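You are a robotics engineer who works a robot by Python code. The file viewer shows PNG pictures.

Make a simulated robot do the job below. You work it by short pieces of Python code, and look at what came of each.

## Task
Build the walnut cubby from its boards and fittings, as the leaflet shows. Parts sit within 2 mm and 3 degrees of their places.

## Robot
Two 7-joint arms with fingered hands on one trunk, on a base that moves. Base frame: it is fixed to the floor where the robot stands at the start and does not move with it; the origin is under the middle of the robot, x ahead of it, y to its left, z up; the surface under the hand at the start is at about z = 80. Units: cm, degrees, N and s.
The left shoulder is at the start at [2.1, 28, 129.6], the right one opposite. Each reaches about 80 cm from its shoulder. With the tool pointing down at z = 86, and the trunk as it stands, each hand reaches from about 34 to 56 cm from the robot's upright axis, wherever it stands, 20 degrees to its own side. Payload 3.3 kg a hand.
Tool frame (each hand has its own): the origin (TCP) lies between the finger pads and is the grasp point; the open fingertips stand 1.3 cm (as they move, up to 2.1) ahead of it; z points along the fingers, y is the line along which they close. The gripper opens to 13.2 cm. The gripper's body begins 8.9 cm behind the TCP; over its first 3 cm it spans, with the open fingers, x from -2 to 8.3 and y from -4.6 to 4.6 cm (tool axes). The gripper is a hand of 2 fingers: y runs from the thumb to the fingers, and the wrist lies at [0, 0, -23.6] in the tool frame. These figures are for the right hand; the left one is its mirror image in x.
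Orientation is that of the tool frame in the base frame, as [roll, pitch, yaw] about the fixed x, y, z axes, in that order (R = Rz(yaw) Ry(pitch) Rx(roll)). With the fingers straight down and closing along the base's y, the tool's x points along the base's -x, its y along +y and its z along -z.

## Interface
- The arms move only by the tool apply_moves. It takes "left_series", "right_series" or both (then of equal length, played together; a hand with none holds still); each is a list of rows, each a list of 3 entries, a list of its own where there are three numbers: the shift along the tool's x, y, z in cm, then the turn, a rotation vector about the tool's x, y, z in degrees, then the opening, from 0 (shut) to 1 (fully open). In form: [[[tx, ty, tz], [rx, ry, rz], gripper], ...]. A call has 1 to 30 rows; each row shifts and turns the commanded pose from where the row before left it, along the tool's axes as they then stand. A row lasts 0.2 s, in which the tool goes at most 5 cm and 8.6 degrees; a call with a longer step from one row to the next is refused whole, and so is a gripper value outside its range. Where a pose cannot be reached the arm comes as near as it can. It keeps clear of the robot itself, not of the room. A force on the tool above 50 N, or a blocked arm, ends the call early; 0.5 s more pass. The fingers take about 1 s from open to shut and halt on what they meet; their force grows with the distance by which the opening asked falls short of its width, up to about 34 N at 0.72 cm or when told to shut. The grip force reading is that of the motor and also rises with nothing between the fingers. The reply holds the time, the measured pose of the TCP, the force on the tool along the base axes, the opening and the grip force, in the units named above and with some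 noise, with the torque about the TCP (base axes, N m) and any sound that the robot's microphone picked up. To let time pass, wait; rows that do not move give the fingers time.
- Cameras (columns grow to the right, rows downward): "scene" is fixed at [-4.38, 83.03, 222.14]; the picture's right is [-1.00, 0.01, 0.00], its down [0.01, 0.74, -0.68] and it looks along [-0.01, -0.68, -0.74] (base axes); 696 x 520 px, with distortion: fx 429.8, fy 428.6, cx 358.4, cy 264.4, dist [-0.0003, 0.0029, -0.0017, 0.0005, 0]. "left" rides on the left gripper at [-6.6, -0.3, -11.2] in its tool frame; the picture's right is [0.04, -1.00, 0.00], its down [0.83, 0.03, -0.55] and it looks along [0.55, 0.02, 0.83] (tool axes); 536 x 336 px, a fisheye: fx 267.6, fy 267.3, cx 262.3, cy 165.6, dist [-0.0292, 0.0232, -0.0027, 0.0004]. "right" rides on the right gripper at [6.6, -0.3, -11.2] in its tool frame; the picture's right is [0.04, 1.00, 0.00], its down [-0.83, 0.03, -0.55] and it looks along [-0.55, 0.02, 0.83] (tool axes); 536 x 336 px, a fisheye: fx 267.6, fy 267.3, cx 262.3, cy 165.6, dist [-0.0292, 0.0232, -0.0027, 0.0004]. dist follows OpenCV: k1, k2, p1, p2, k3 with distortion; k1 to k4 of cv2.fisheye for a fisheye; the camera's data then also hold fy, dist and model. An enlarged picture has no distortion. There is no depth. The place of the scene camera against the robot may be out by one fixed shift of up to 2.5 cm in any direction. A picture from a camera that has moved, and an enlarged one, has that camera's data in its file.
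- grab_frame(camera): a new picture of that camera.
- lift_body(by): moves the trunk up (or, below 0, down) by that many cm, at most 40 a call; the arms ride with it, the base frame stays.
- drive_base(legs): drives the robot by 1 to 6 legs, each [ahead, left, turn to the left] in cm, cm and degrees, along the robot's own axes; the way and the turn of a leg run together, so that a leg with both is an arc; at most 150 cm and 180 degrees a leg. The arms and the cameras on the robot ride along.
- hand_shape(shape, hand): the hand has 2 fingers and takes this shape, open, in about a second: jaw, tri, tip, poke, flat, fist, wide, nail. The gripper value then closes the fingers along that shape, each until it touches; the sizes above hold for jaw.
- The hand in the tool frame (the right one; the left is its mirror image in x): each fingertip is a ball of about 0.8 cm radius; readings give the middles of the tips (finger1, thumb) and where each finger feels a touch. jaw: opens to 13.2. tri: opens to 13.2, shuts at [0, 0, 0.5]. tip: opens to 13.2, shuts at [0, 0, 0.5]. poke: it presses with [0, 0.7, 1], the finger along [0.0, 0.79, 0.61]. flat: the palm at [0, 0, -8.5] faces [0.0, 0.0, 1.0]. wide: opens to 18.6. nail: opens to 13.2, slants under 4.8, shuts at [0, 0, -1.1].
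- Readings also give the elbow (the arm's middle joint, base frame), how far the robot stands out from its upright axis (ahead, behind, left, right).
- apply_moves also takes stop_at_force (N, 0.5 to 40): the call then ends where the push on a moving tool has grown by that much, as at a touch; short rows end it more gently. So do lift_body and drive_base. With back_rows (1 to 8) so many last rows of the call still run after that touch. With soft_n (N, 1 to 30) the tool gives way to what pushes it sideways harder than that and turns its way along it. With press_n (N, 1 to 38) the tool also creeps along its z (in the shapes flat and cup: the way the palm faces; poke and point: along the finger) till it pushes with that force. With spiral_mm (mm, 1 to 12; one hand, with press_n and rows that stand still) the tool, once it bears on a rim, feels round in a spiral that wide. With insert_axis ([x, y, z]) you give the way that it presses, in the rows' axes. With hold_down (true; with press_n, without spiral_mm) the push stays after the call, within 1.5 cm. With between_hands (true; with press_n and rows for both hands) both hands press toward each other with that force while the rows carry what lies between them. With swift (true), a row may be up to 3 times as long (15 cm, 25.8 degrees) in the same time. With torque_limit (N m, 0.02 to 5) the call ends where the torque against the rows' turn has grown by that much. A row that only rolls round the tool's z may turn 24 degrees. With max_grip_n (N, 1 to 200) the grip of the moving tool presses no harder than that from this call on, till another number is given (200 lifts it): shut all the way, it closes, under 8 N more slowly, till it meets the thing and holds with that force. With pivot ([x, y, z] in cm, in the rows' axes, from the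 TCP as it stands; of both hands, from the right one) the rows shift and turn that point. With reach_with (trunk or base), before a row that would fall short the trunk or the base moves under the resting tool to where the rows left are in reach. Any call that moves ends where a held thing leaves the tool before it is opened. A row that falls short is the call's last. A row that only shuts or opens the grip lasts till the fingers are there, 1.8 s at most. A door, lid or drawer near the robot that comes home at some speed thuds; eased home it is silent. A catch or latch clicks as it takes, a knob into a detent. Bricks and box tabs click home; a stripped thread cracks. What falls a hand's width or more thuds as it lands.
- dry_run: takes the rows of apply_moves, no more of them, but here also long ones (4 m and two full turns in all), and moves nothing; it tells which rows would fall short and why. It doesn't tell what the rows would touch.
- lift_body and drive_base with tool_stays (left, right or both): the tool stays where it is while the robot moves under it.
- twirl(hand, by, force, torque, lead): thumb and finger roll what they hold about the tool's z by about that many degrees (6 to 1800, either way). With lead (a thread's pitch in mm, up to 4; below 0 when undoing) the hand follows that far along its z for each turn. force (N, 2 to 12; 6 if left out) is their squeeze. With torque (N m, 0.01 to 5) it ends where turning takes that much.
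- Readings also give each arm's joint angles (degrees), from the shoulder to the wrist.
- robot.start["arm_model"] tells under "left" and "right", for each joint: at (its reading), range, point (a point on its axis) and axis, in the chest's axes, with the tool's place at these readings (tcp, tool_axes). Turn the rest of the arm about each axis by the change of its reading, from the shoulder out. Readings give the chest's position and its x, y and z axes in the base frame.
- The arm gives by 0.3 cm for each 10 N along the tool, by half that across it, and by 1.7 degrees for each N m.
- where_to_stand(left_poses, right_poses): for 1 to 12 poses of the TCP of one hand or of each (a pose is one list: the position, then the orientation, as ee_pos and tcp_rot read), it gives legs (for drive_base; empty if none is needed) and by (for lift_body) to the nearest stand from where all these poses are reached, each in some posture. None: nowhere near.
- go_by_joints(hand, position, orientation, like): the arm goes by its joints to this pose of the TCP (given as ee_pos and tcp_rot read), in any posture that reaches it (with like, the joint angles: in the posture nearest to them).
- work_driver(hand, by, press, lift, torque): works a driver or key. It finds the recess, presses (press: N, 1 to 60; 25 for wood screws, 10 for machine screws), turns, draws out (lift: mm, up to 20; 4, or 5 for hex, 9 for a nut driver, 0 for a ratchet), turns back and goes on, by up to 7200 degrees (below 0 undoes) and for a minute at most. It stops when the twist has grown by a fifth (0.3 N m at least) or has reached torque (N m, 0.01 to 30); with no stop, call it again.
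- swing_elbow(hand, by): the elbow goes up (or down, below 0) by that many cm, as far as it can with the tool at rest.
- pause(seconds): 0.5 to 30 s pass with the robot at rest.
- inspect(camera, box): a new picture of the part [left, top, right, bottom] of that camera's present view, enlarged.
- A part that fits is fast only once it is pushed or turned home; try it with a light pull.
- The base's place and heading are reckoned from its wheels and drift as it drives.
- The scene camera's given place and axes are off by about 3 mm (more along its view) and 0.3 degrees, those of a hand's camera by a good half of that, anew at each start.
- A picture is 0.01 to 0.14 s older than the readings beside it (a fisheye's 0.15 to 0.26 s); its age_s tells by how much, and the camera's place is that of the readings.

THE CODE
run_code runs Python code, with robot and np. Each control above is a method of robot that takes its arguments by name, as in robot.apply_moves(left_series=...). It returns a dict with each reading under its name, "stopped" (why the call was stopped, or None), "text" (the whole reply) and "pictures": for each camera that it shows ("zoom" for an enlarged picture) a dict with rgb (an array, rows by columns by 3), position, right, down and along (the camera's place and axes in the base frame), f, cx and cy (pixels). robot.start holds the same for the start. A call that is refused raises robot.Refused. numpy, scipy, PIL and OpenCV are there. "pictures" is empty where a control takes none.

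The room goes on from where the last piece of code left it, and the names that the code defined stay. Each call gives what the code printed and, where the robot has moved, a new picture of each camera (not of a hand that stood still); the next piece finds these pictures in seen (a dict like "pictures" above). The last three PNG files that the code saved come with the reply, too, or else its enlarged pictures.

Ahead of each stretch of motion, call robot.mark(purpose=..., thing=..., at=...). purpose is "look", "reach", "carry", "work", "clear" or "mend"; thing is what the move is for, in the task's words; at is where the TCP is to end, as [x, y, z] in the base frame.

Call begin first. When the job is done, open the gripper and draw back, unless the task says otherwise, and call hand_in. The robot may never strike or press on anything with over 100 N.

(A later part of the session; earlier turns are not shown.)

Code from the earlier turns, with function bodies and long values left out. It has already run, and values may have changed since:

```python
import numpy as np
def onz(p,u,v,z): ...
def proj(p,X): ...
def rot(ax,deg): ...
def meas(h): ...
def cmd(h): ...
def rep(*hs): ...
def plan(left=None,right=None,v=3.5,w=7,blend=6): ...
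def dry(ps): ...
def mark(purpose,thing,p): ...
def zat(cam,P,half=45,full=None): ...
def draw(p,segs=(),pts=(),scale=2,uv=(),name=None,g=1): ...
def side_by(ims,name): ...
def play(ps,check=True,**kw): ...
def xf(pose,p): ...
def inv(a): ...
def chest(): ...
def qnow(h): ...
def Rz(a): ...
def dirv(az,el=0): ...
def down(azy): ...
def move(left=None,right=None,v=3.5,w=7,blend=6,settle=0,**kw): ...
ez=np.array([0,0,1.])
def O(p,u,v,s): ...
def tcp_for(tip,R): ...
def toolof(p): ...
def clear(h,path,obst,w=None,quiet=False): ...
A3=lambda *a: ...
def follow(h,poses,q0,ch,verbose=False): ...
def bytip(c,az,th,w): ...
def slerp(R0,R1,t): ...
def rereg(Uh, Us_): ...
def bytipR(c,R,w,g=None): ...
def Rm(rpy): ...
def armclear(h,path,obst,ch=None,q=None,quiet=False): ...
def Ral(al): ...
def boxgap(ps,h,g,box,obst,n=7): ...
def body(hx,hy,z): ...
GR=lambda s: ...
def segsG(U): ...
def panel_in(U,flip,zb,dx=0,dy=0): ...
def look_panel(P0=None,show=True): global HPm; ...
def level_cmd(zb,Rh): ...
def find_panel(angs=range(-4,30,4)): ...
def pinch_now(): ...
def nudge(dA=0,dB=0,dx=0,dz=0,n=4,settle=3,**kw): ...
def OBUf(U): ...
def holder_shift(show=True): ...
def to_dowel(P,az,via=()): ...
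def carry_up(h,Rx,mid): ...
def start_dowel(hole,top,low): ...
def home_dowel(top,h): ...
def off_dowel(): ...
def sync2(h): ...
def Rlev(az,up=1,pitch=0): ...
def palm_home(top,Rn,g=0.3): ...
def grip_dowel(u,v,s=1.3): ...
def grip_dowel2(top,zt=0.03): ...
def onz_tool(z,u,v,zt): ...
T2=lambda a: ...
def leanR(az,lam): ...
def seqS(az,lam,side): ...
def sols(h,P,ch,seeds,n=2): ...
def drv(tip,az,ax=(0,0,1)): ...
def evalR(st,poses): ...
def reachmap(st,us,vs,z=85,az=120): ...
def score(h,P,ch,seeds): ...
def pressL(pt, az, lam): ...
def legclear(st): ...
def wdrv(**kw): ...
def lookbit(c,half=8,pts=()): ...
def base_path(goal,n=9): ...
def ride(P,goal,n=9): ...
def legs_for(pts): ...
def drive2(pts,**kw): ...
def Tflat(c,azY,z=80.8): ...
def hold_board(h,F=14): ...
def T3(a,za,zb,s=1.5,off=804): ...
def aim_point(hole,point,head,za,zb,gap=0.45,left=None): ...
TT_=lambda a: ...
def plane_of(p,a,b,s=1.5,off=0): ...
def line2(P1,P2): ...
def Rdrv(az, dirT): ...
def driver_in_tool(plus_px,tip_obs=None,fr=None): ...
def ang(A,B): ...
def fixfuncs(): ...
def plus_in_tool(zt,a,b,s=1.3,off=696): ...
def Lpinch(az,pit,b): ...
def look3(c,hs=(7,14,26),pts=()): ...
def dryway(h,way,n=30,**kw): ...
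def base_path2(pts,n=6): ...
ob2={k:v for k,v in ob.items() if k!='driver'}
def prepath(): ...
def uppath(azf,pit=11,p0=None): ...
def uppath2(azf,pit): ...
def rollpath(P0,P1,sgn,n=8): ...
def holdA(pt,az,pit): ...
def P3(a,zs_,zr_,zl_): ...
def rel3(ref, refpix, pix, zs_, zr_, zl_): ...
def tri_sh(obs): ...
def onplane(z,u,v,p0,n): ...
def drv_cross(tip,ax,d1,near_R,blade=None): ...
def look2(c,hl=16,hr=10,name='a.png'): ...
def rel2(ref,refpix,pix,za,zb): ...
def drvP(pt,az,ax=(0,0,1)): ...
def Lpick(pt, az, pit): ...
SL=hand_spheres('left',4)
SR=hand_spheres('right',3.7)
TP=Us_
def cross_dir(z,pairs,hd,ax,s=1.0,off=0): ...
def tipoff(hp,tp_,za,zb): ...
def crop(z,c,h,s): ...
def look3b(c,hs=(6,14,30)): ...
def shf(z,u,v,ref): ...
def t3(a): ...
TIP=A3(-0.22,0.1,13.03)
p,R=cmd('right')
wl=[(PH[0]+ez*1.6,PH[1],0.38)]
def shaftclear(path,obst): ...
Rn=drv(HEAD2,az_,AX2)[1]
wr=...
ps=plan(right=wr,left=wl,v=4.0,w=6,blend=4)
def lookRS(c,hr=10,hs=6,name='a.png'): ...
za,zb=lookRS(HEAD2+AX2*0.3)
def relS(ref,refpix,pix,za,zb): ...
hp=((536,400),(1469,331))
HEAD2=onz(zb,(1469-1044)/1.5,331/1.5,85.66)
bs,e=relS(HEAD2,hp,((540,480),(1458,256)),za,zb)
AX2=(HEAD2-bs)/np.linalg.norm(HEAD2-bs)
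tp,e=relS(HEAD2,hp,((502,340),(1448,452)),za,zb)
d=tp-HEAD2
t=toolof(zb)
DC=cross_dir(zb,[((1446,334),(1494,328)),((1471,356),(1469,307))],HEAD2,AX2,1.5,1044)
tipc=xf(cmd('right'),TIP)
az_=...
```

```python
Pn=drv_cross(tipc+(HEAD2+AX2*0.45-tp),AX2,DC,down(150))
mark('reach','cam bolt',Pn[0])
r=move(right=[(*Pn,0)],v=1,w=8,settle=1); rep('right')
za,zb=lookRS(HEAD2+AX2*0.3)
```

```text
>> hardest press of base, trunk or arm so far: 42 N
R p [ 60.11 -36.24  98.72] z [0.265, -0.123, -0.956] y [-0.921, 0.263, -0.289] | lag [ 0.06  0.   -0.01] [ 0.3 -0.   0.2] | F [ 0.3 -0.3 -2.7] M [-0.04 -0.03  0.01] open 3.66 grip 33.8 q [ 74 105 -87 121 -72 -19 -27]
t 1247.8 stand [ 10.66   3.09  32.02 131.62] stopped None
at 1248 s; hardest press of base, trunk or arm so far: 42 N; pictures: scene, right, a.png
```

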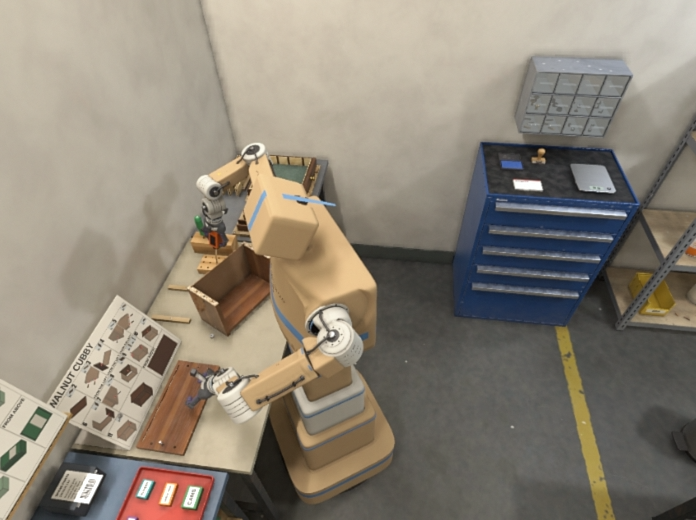

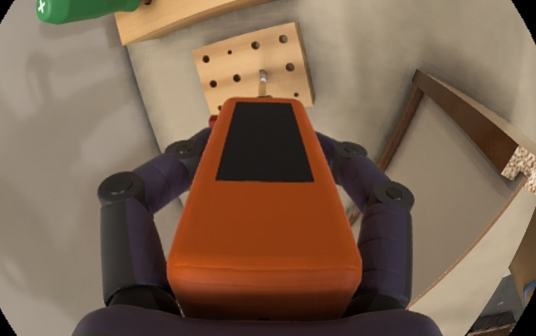

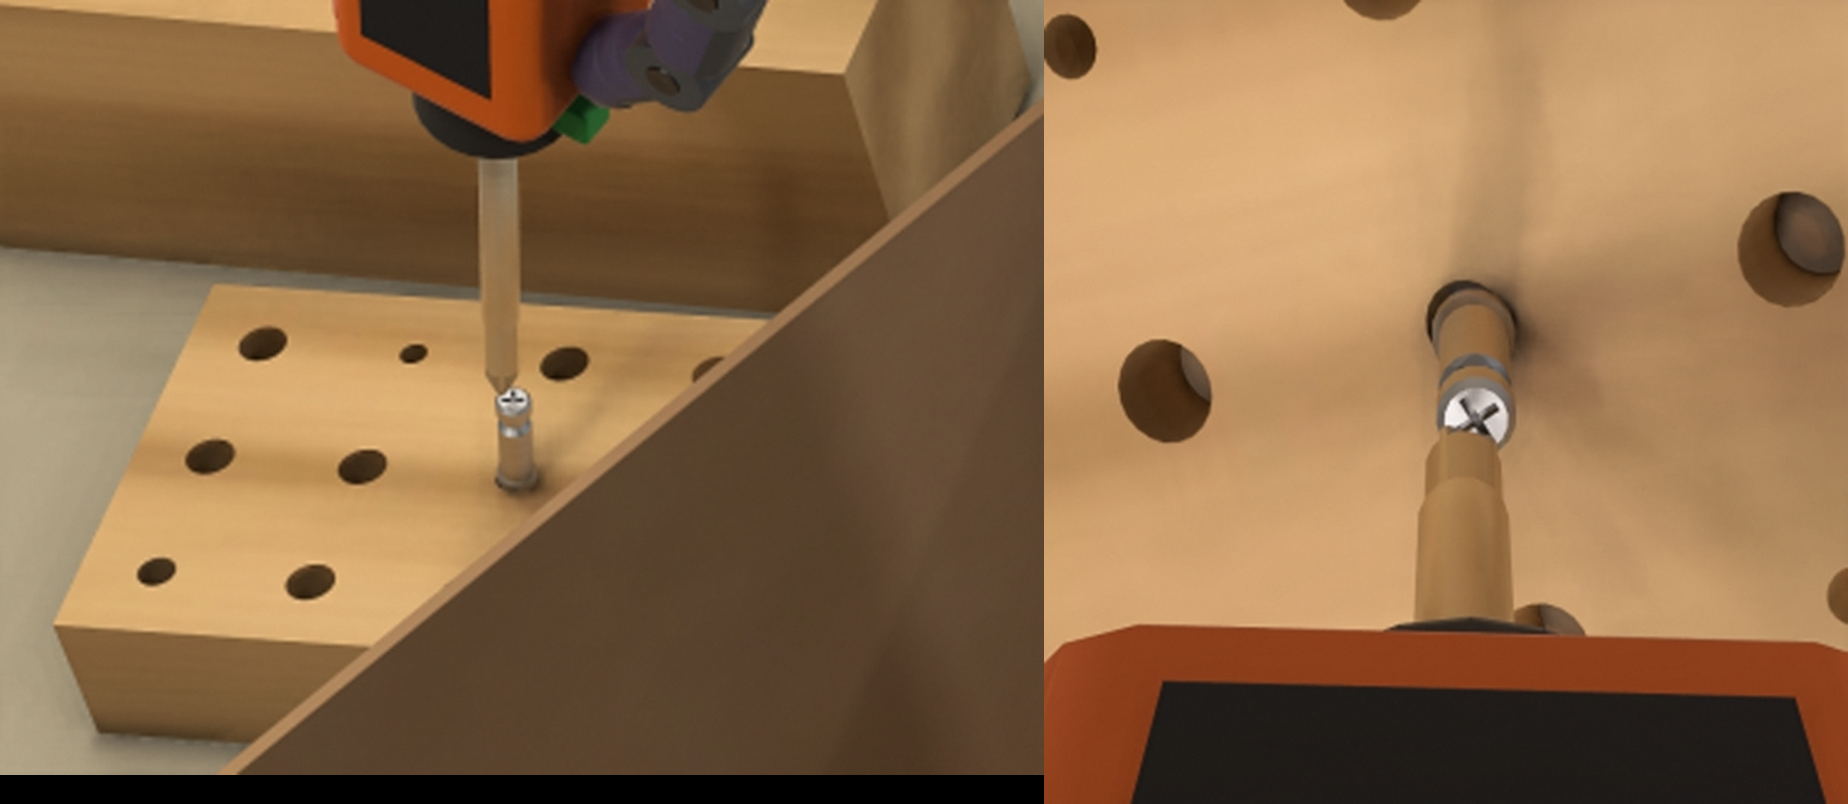

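```python
side_by([crop(za,(508/1.5,395/1.5),40,10),crop(zb,((1470-1044)/1.5,425/1.5),40,10)],'b.png')
def tipoffS(hp,tp_,za,zb):
    tp,e=relS(HEAD2,hp,tp_,za,zb); d=tp-HEAD2; al=d@AX2; lat=d-AX2*al; print('along %.2f lateral'%al,lat,'%.2f'%np.linalg.norm(lat),e); return al,lat
al,lat=tipoffS(((513,401),(1476,417)),((502,390),(1466,434)),za,zb)
```

```text
along 0.34 lateral [0.13 0.03 0.03] 0.14 [0.05, 0.05]
at 1248 s; hardest press of base, trunk or arm so far: 42 N; pictures: b.png
```

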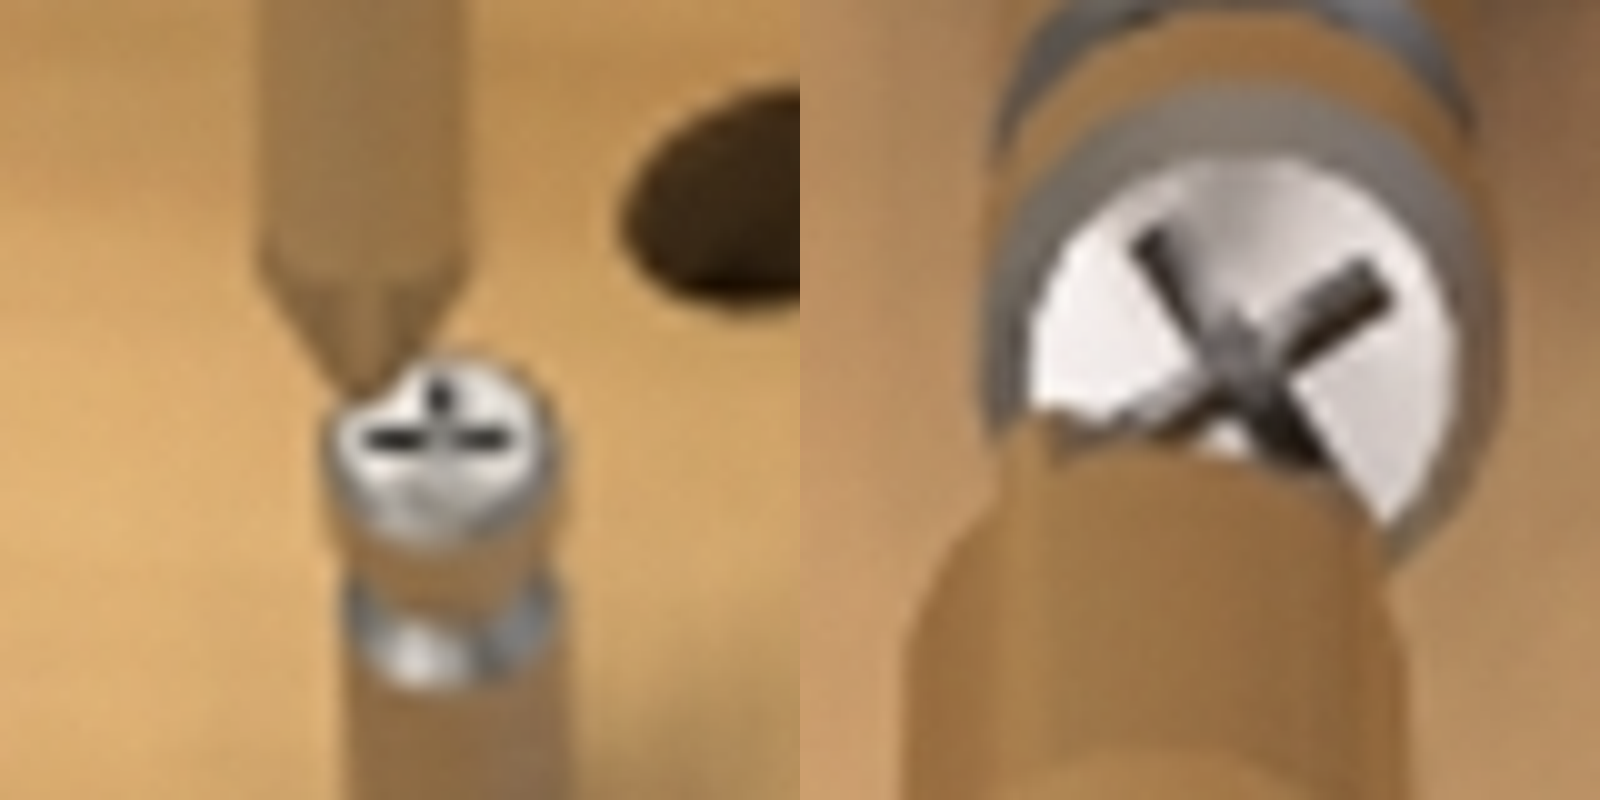

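```python
al,lat=tipoffS(((513,401),(1476,417)),((500.7,393.8),(1463,430)),za,zb)
p,R=cmd('right'); p1=p-lat-AX2*max(al-0.15,0)
r=play({'right':[(p1,R,0),(p1,R,0)]},check=False); rep('right')
za,zb=lookRS(HEAD2+AX2*0.3)
def crops(za,zb,c,h=40,s=10):
    a=proj(za,c+SHS)[0]; b=proj(zb,c)[0]; a=np.round(a); b=np.round(b); side_by([crop(za,a,h,s),crop(zb,b,h,s)],'b.png'); return a-h,b-h
SHS=A3(64.21,-37.79,85.66)-HEAD2
oa,ob_=crops(za,zb,HEAD2)
```

```text
along 0.20 lateral [0.16 0.03 0.04] 0.17 [0.05, 0.05]
>> hardest press of base, trunk or arm so far: 42 N
R p [ 59.95 -36.31  98.78] z [0.263, -0.122, -0.957] y [-0.921, 0.263, -0.287] | lag [ 0.06 -0.03  0.14] [0.3 0.1 0.2] | F [ 0.2  0.  -4. ] M [-0.02  0.01 -0.02] open 3.66 grip 34.0 q [ 74 105 -87 121 -72 -19 -27]
t 1248.7 stand [ 10.66   3.09  32.02 131.62] stopped None
at 1249 s; hardest press of base, trunk or arm so far: 42 N; pictures: scene, a.png, b.png
```

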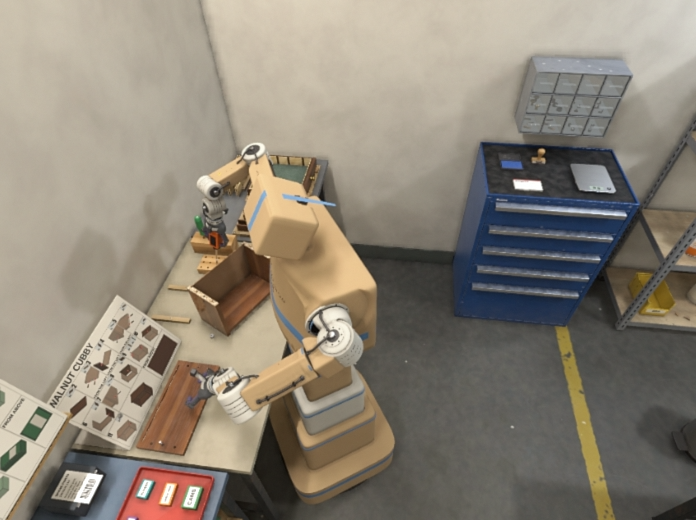

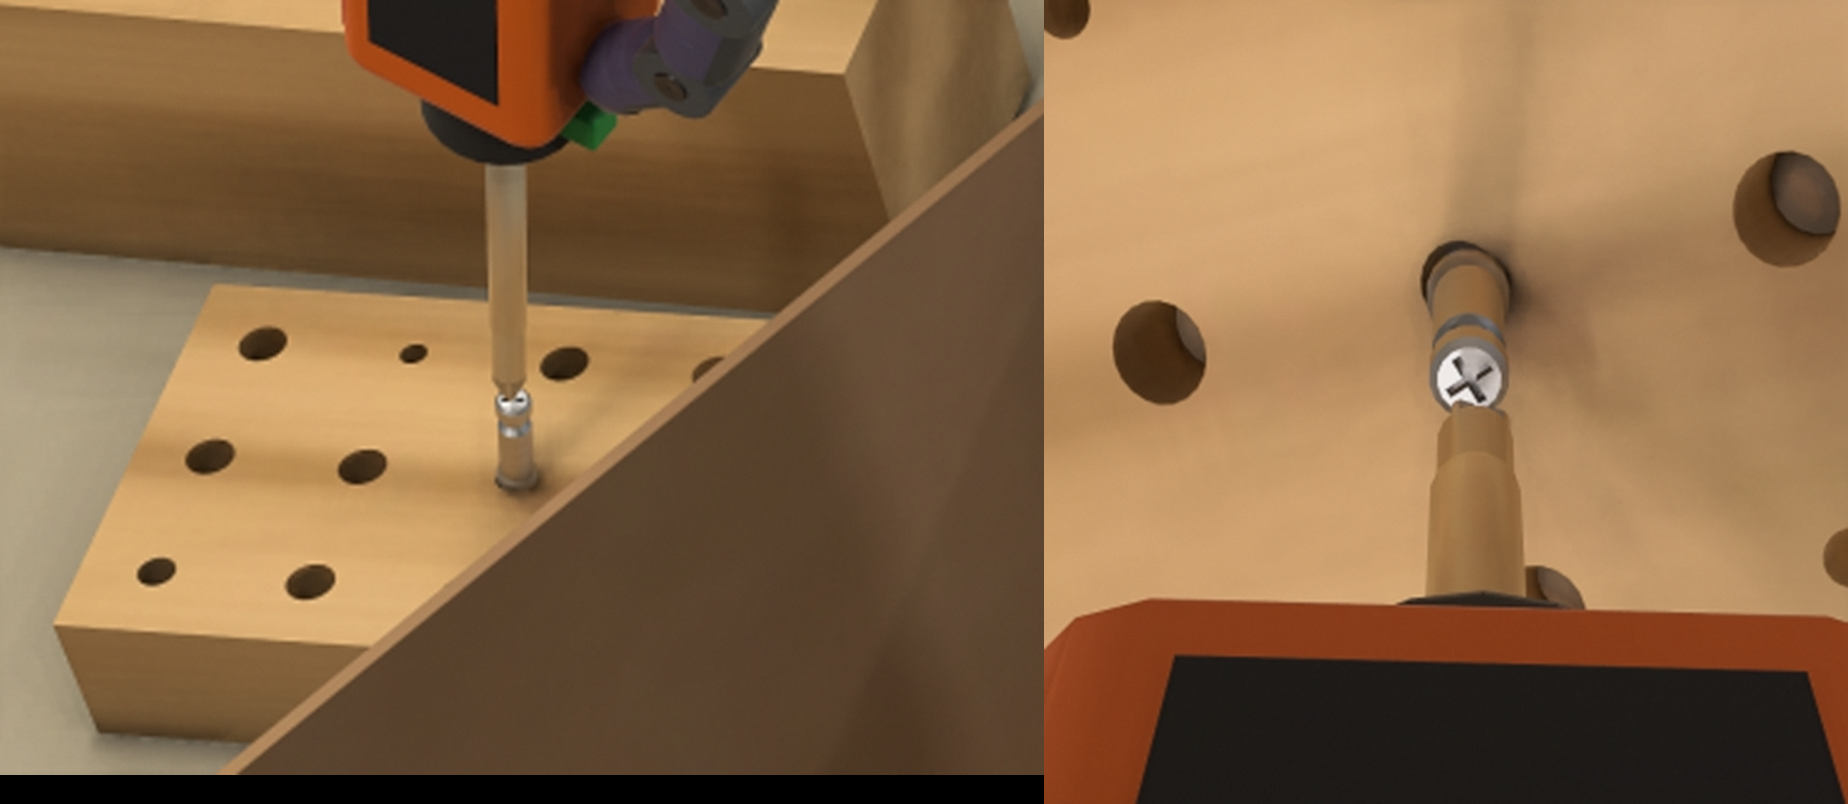

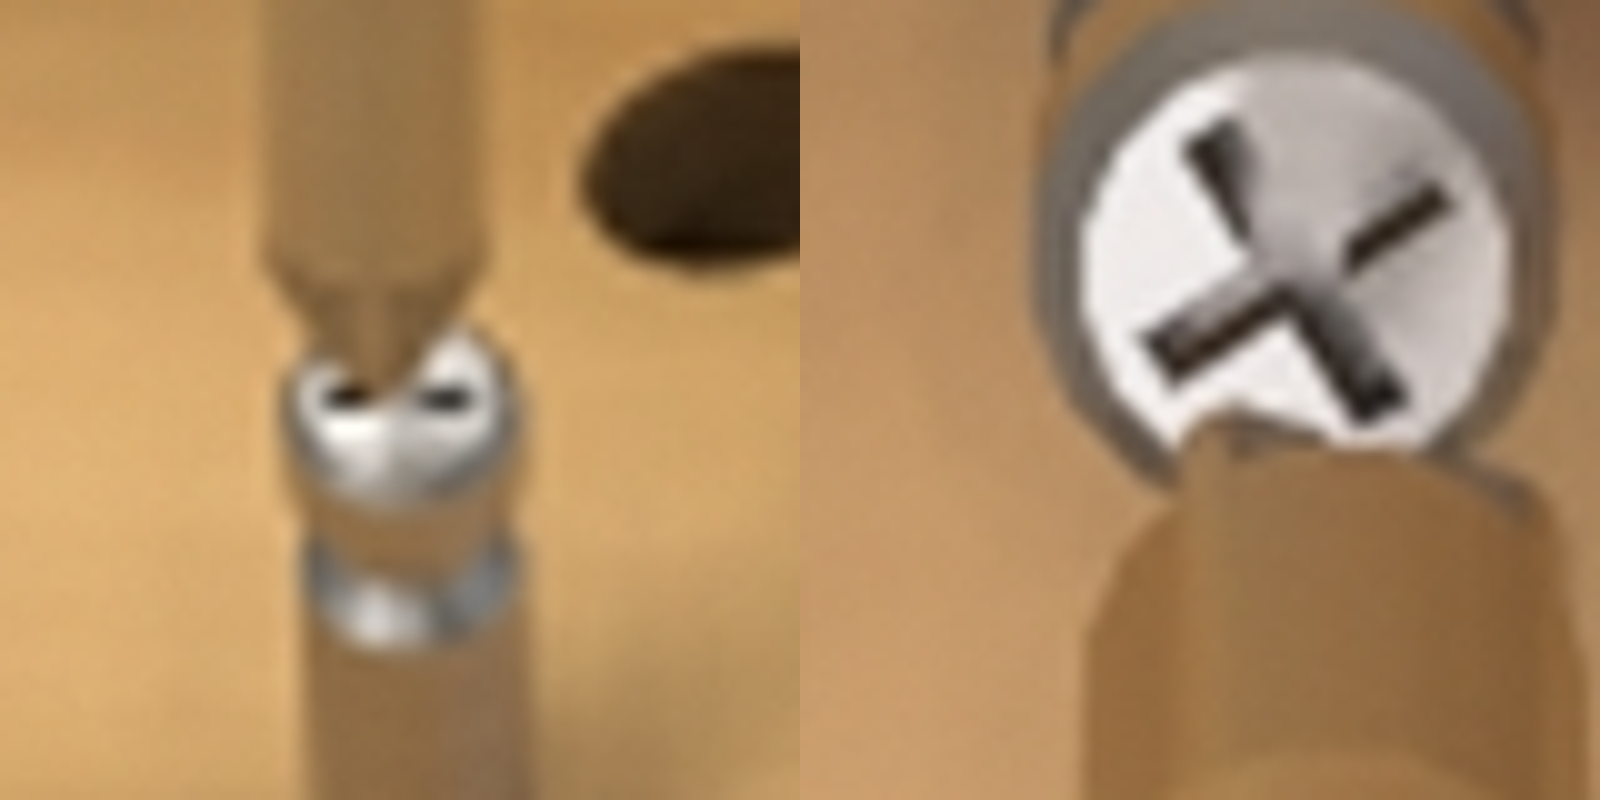

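```python
def tipoffC(hs,ts,hr,tr):
    f1=lambda q:tuple((oa+np.array(q)/10)*1.5); f2=lambda q:tuple((ob_+(np.array(q)-[800,0])/10)*1.5+[1044,0])
    return tipoffS((f1(hs),f2(hr)),(f1(ts),f2(tr)),za,zb)
al,lat=tipoffC((398,397),(378,390),(1295,268),(1337,455))
al,lat=tipoffC((398,397),(378,380),(1295,268),(1337,480))
print(cmd('right')[1].T@lat)
```

```text
along 0.27 lateral [-0.    0.16 -0.02] 0.16 [0.0, 0.0]
along 0.34 lateral [-0.    0.17 -0.02] 0.17 [0.0, 0.0]
[-0.16  0.05  0.  ]
at 1249 s; hardest press of base, trunk or arm so far: 42 N; pictures: none, as the robot has not moved
```

```python
p,R=cmd('right'); p1=p-lat-AX2*0.14
r=play({'right':[(p1,R,0),(p1,R,0)]},check=False); rep('right')
za=zat('scene',[HEAD2+AX2*0.3],6); zb=zat('right',[HEAD2+AX2*0.3],10); oa,ob_=crops(za,zb,HEAD2)
```

```text
>> hardest press of base, trunk or arm so far: 42 N
R p [ 60.06 -36.47  98.43] z [0.263, -0.122, -0.957] y [-0.921, 0.263, -0.287] | lag [ 0.12 -0.   -0.1 ] [0.3 0.1 0.2] | F [-0.3  0.6 -3.2] M [ 0.02 -0.01  0.02] open 3.66 grip 33.7 q [ 74 106 -88 121 -71 -19 -27]
t 1249.1 stand [ 10.66   3.09  32.02 131.62] stopped None
at 1249 s; hardest press of base, trunk or arm so far: 42 N; pictures: scene, b.png
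```

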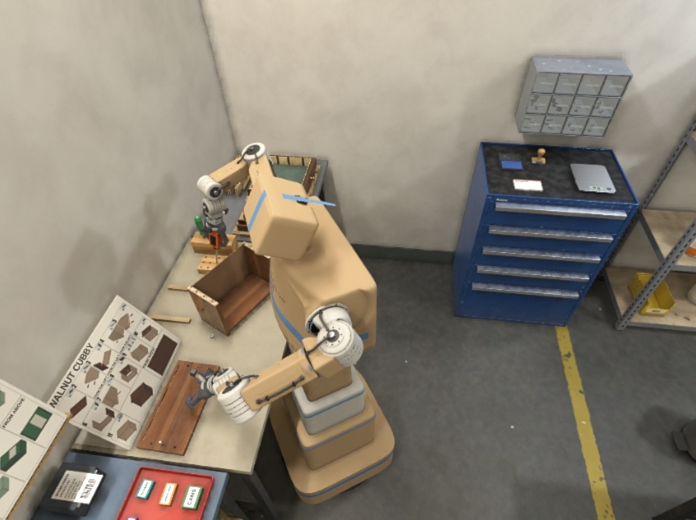

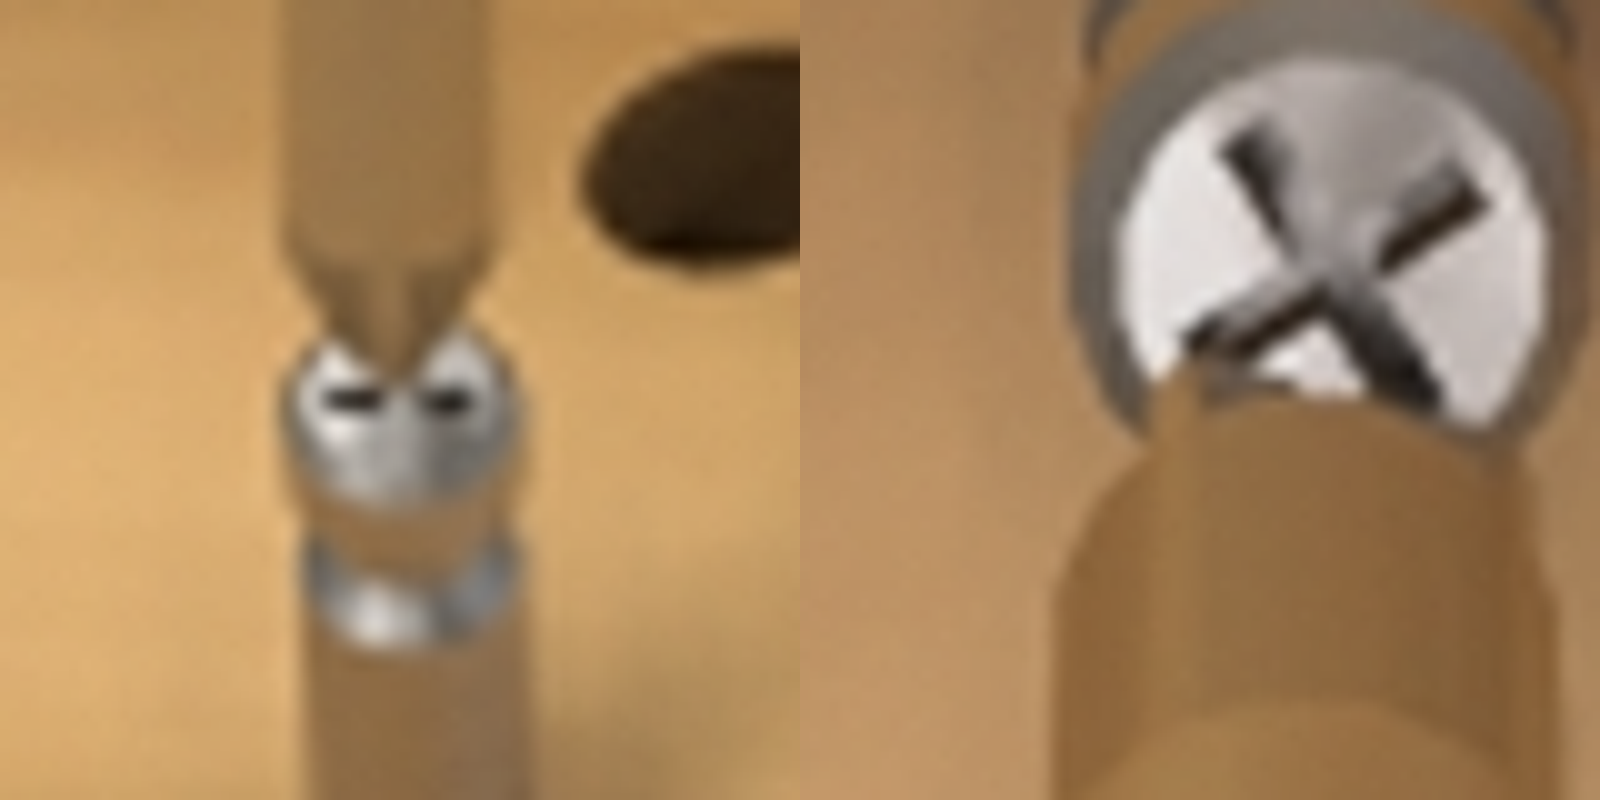

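```python
al,lat=tipoffC((400,398),(390,372),(1333,272),(1308,405))
p,R=cmd('right'); pm0=meas('right')[0]
mark('reach','cam bolt',p-AX2*0.5)
r=move(right=[(p-lat-AX2*0.08,R,0),(p-lat-AX2*1.0,R,0)],v=0.1,blend=0.03,stop_at_force=4); rep('right'); print((meas('right')[0]-pm0)@AX2)
za=zat('scene',[HEAD2+AX2*0.3],6); zb=zat('right',[HEAD2+AX2*0.3],10); oa,ob_=crops(za,zb,HEAD2)
```

```text
along 0.24 lateral [ 0.03  0.07 -0.  ] 0.08 [0.03, 0.03]
>> hardest press of base, trunk or arm so far: 42 N
>> stopped in row 8 (right hand): the force on the tool changed by as much as was asked; the commanded pose now lies on the row's line, as far along as the tool got
R p [ 60.09 -36.63  98.06] z [0.263, -0.122, -0.957] y [-0.921, 0.263, -0.287] | lag [0. 0. 0.] [0. 0. 0.] | F [ 0.4 -0.4 -3.4] M [ 0.02 -0.03 -0.01] open 3.66 grip 34.4 q [ 73 106 -88 120 -70 -20 -28]
t 1251.3 stand [ 10.66   3.09  32.02 131.62] stopped stopped in row 8 (right hand): the force on the tool changed by as much as was asked; the commanded pose now lies on the row's line, as far along as the tool got
-0.3829824873789319
at 1251 s; hardest press of base, trunk or arm so far: 42 N; pictures: scene, right, b.png
```

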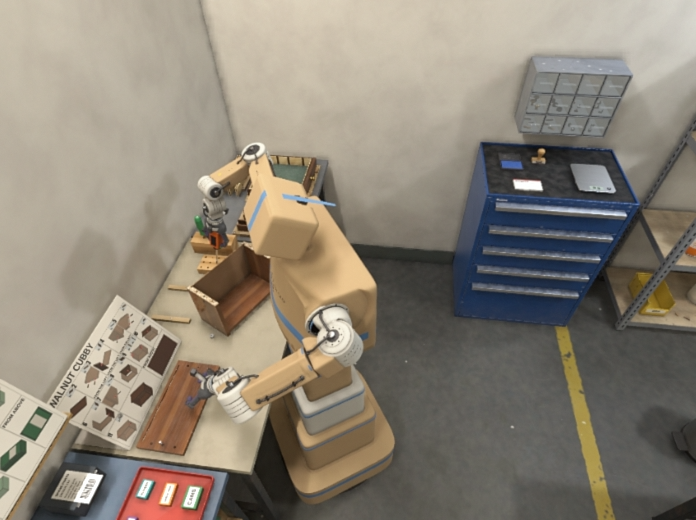

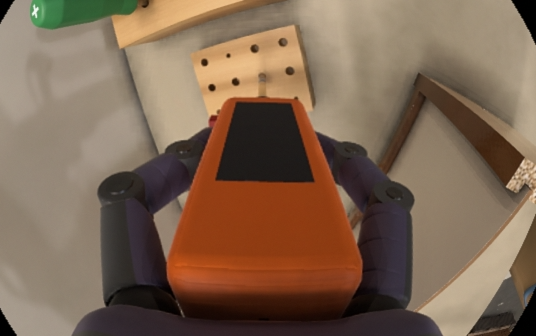

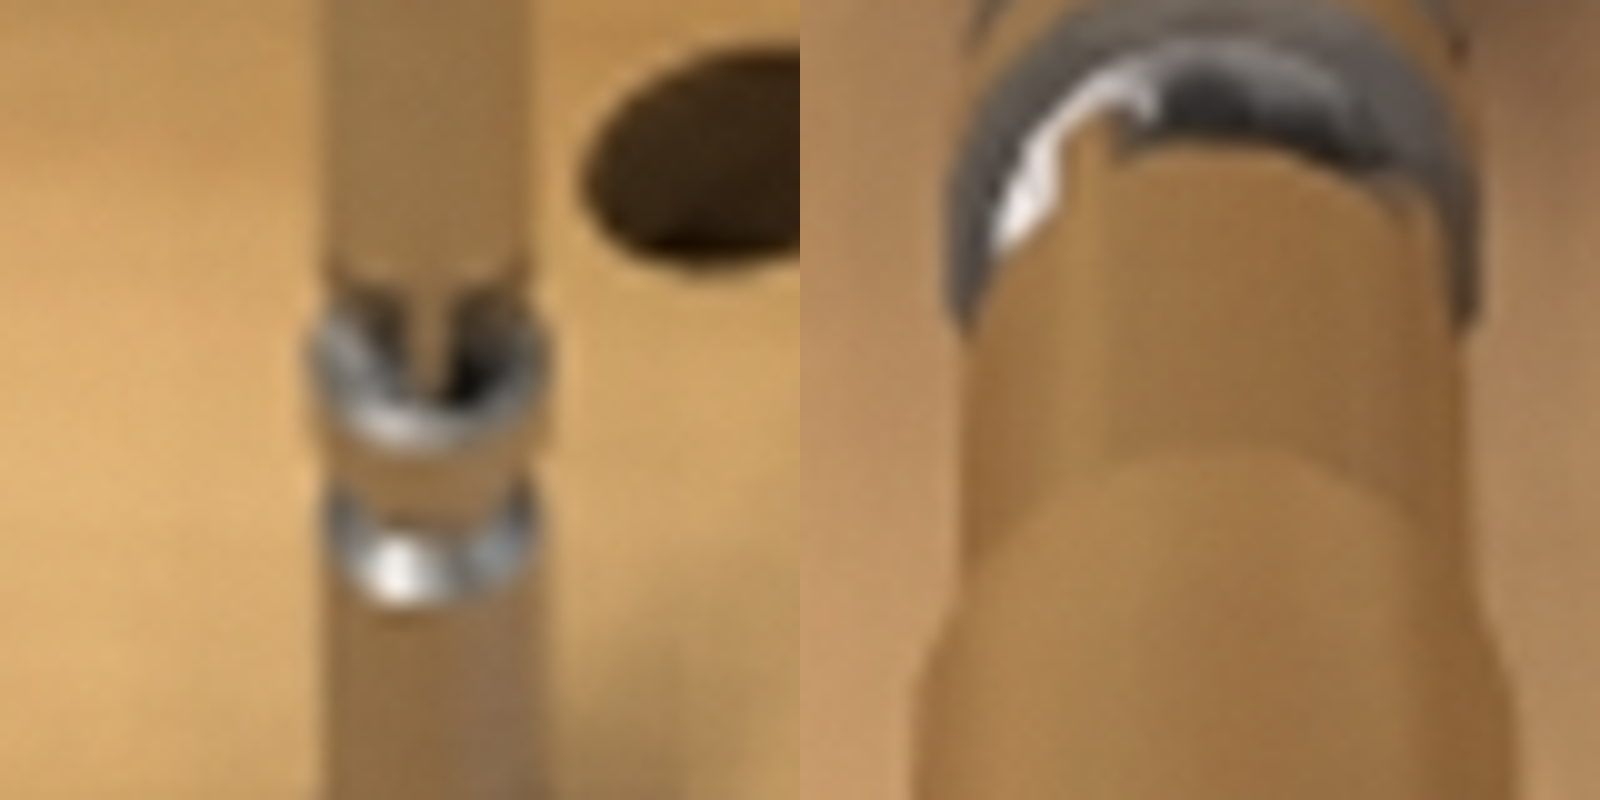

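```python
p,R=cmd('right'); up=ez-AX2*(AX2@ez); up/=np.linalg.norm(up)
mark('carry','cam bolt',p+AX2*2.2)
r=move(right=[(p+AX2*0.5+up*0.05,R,0),(p+AX2*2.3+up*0.3,R,0)],v=0.3,blend=0.3); rep('right')
za,zb=lookRS(HEAD2+AX2*0.3,16)
near=xf(TP,[14.15,-0.5,0.75]); print(near)
p,R=cmd('right'); Pn=drvP(near+ez*0.7,164); Rv=Pn[1]
wr=[(p+A3(7,1,1.5),R,0),(A3(71.5,-23,103),R,0),(A3(68.5,-11,108),slerp(R,Rv,0.6),0),(A3(66,-1,107),Rv,0),(Pn[0]+A3(1,-1,3),Rv,0),(*Pn,0)]
ps=plan(right=wr,v=3.0,w=5,blend=4); dry(ps); clear('right',ps['right'],ob2); shaftclear(ps['right'],ob2); armclear('right',ps['right'],ob2)
pl,Rl=meas('left'); XL=SL[:,:3]@Rl.T+pl
print(min((np.linalg.norm((np.vstack([SR[:,:3],[[0,0,5],[0,0,9],[0,0,13],[0,0,16]]])@x[1].T+x[0])[:,None]-XL[None],axis=2)-np.r_[SR[:,3],2.5,0.4,0.4,0.4][:,None]-SL[:,3][None]).min() for x in ps['right']))
```

```text
>> hardest press of base, trunk or arm so far: 42 N
R p [ 59.66 -36.51 100.59] z [0.261, -0.124, -0.957] y [-0.921, 0.264, -0.285] | lag [-0.09 -0.05  0.24] [-0.1  0.1 -0.1] | F [ 0.2 -0.3 -2.5] M [-0.   -0.05 -0.01] open 3.66 grip 34.5 q [ 67 107 -78 123 -73 -16 -26]
t 1253.6 stand [ 10.66   3.09  32.02 131.76] stopped None
[54.63 12.21 81.55]
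dry(23): right hand would fall short: row 16, 17, 18, 19, 20, 21, 22, 23 (row 16: joint 1, 2 at its end (1 is at the shoulder); short by 2.1 cm and 1.0 degrees; another posture of the arm reaches the last pose; with reach_with the robot looks for a place from which the rows are in reach)
right fingertips at the last pose, as now bent (base frame): [[54.1, 6.3, 98.1], [58.8, 4.3, 98.3]]
right {}
shaft {'holder': (1.5, 0), 'table': (2.1, 22), 'B': (6.4, 12), 'top': (0.6, 22), 'leaflet': (6.3, 15)}
right arm {}
7.072145509892297
at 1254 s; hardest press of base, trunk or arm so far: 42 N; pictures: scene, right, a.png
```

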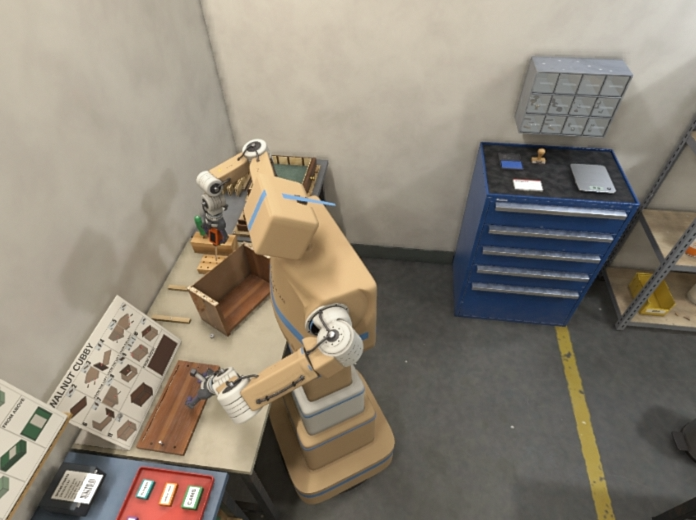

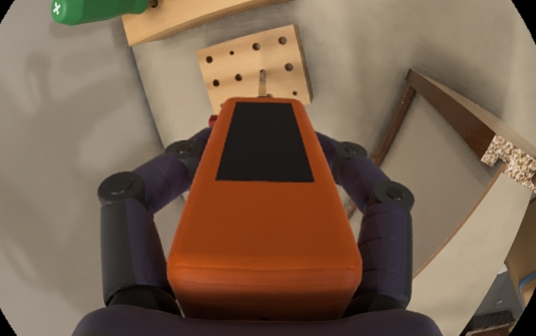

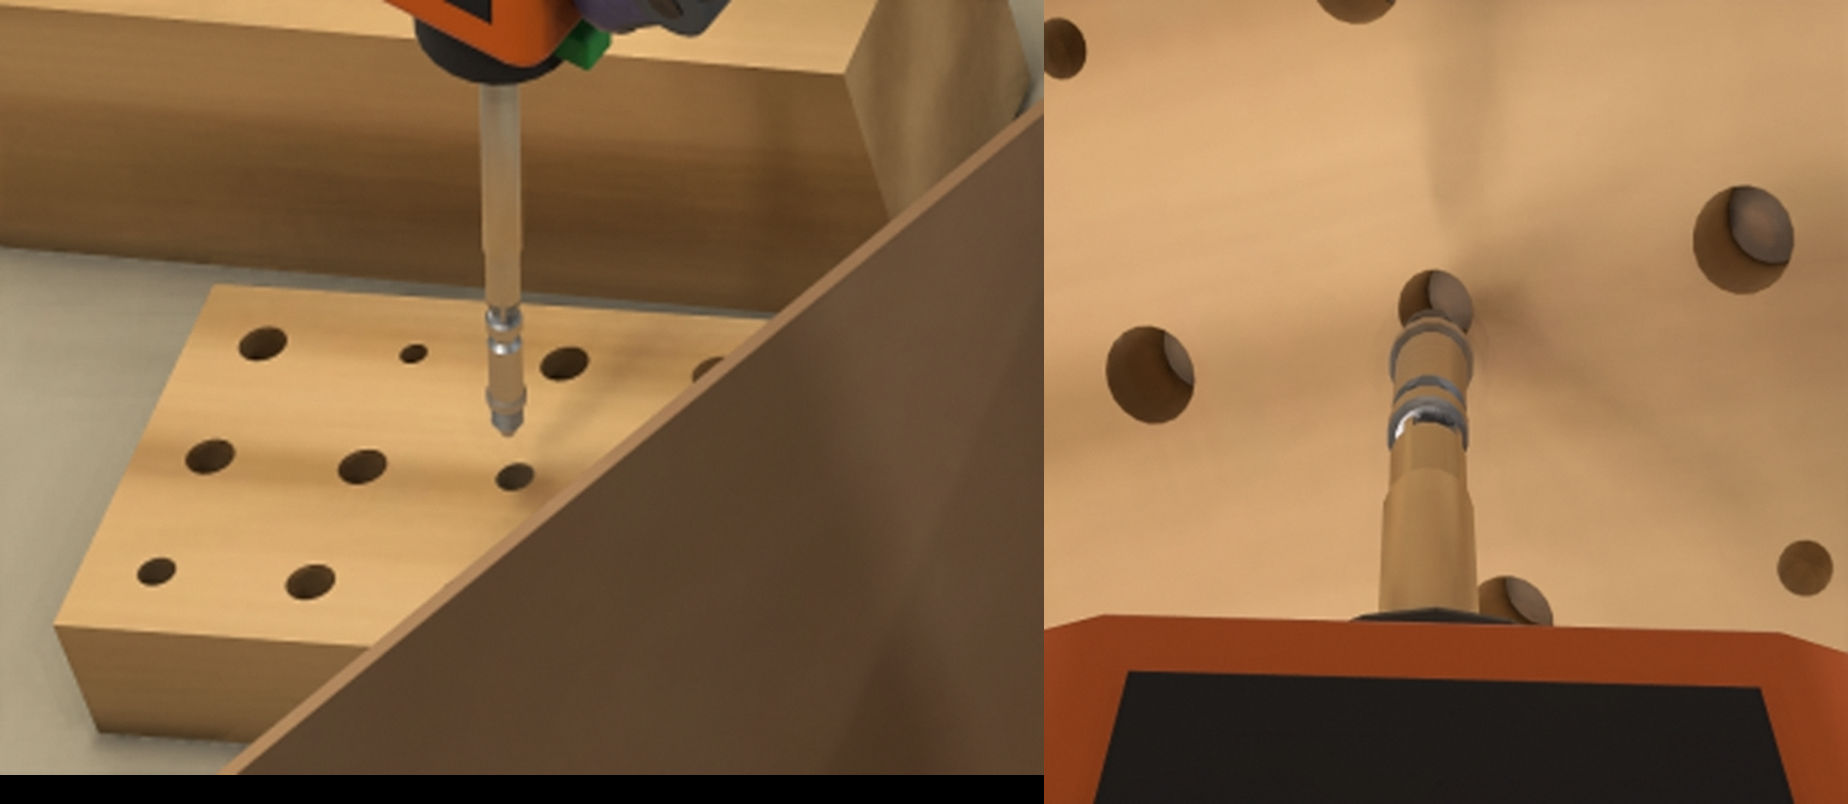

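```python
def tilt(R_,deg,az_): return rot(dirv(az_+90),-deg)@R_   # tip swings toward az_
for extra_t in (0,8,16):
  for roll in (0,-40):
    for first in (A3(7,1,0.5),A3(7,6,0.5),A3(9,-1,0.5)):
        R1=tilt(R@Rz(-roll*0.5),extra_t*0.6,-10); R2=tilt(R@Rz(-roll),extra_t,0); Pn=drvP(near+ez*0.7,164+roll); Rv=Pn[1]
        wr=[(p+first,R1,0),(A3(71.0,-22,101.5),R2,0),(A3(68.5,-11,106.5),slerp(R2,Rv,0.5),0),(A3(66,-1,106),Rv,0),(Pn[0]+A3(1,-1,3),Rv,0),(*Pn,0)]
        n_,tx=dryway('right',wr,v=3.0,w=5,blend=4); print(extra_t,roll,first,n_,tx[:120])
```

```text
0 0 [7.  1.  0.5] 23 every row is in reach
0 0 [7.  6.  0.5] 23 right hand would fall short: row 16, 17, 18, 19, 20, 21, 22, 23 (row 16: joint 1, 2 at its end (1 is at the shoulder); s
0 0 [ 9.  -1.   0.5] 24 every row is in reach
0 -40 [7.  1.  0.5] 25 every row is in reach
0 -40 [7.  6.  0.5] 24 every row is in reach
0 -40 [ 9.  -1.   0.5] 25 every row is in reach
8 0 [7.  1.  0.5] 23 every row is in reach
8 0 [7.  6.  0.5] 23 every row is in reach
8 0 [ 9.  -1.   0.5] 24 every row is in reach
8 -40 [7.  1.  0.5] 25 every row is in reach
8 -40 [7.  6.  0.5] 24 every row is in reach
8 -40 [ 9.  -1.   0.5] 26 every row is in reach
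16 0 [7.  1.  0.5] 23 every row is in reach
16 0 [7.  6.  0.5] 23 every row is in reach
16 0 [ 9.  -1.   0.5] 24 every row is in reach
16 -40 [7.  1.  0.5] 26 every row is in reach
16 -40 [7.  6.  0.5] 25 every row is in reach
16 -40 [ 9.  -1.   0.5] 26 every row is in reach
at 1254 s; hardest press of base, trunk or arm so far: 42 N; pictures: scene
```

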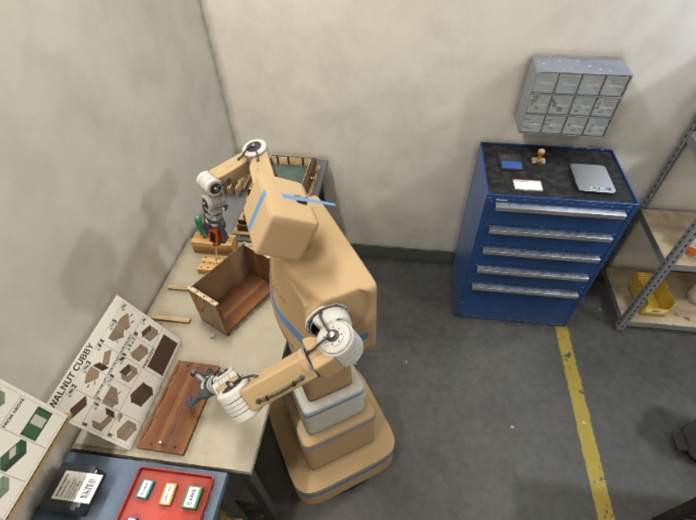

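```python
R1=tilt(R,5,-10); R2=tilt(R,9,0); Pn=drvP(near+ez*0.75,164); Rv=Pn[1]
wr=[(p+A3(8,0,0.5),R1,0),(A3(71.0,-22,101.5),R2,0),(A3(68.0,-11,106.5),slerp(R2,Rv,0.5),0),(A3(65.5,-1.5,106),Rv,0),(Pn[0]+A3(1,-1,3),Rv,0),(*Pn,0)]
pl,Rl=cmd('left'); wl=[(A3(pl[0],pl[1],82.6),Rl,0.38)]
ps=plan(right=wr,left=wl,v=3.0,w=5,blend=4); clear('right',ps['right'],ob2); shaftclear(ps['right'],ob2)
mark('carry','cam bolt',Pn[0])
for h in ps: ps[h]+=[ps[h][-1]]
r=play(ps); rep()
zs_,zr_,zl_=look3b(near+ez*2,(6,14,40))
```

```text
right {}
shaft {'holder': (1.4, 0), 'table': (2.2, 23), 'B': (6.2, 13), 'top': (0.7, 23), 'leaflet': (6.2, 15)}
>> hardest press of base, trunk or arm so far: 42 N
L p [51.23 22.18 82.58] z [0.728, -0.131, -0.673] y [0.176, 0.984, -0.001] | lag [-0.    0.12 -0.02] [-0.   0.3 -0.1] | F [ 0.1 -0.8  0.2] M [ 0.04 -0.01 -0.01] open 5.19 grip 0.1 q [  67   -3 -135   69    3  -32 -161]
R p [54.64 12.38 98.79] z [0.0, -0.024, -1.0] y [-0.961, 0.275, -0.007] | lag [ 0.    0.16 -0.12] [-0.3  0.1  0. ] | F [ 0.5 -0.3 -2.3] M [ 0.01 -0.01 -0.01] open 3.66 grip 33.6 q [ 101   10 -115   82  -69   14   30]
t 1258.9 stand [ 10.66   3.09  32.02 131.87] stopped None
at 1259 s; hardest press of base, trunk or arm so far: 42 N; pictures: scene, right, left, a.png
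```

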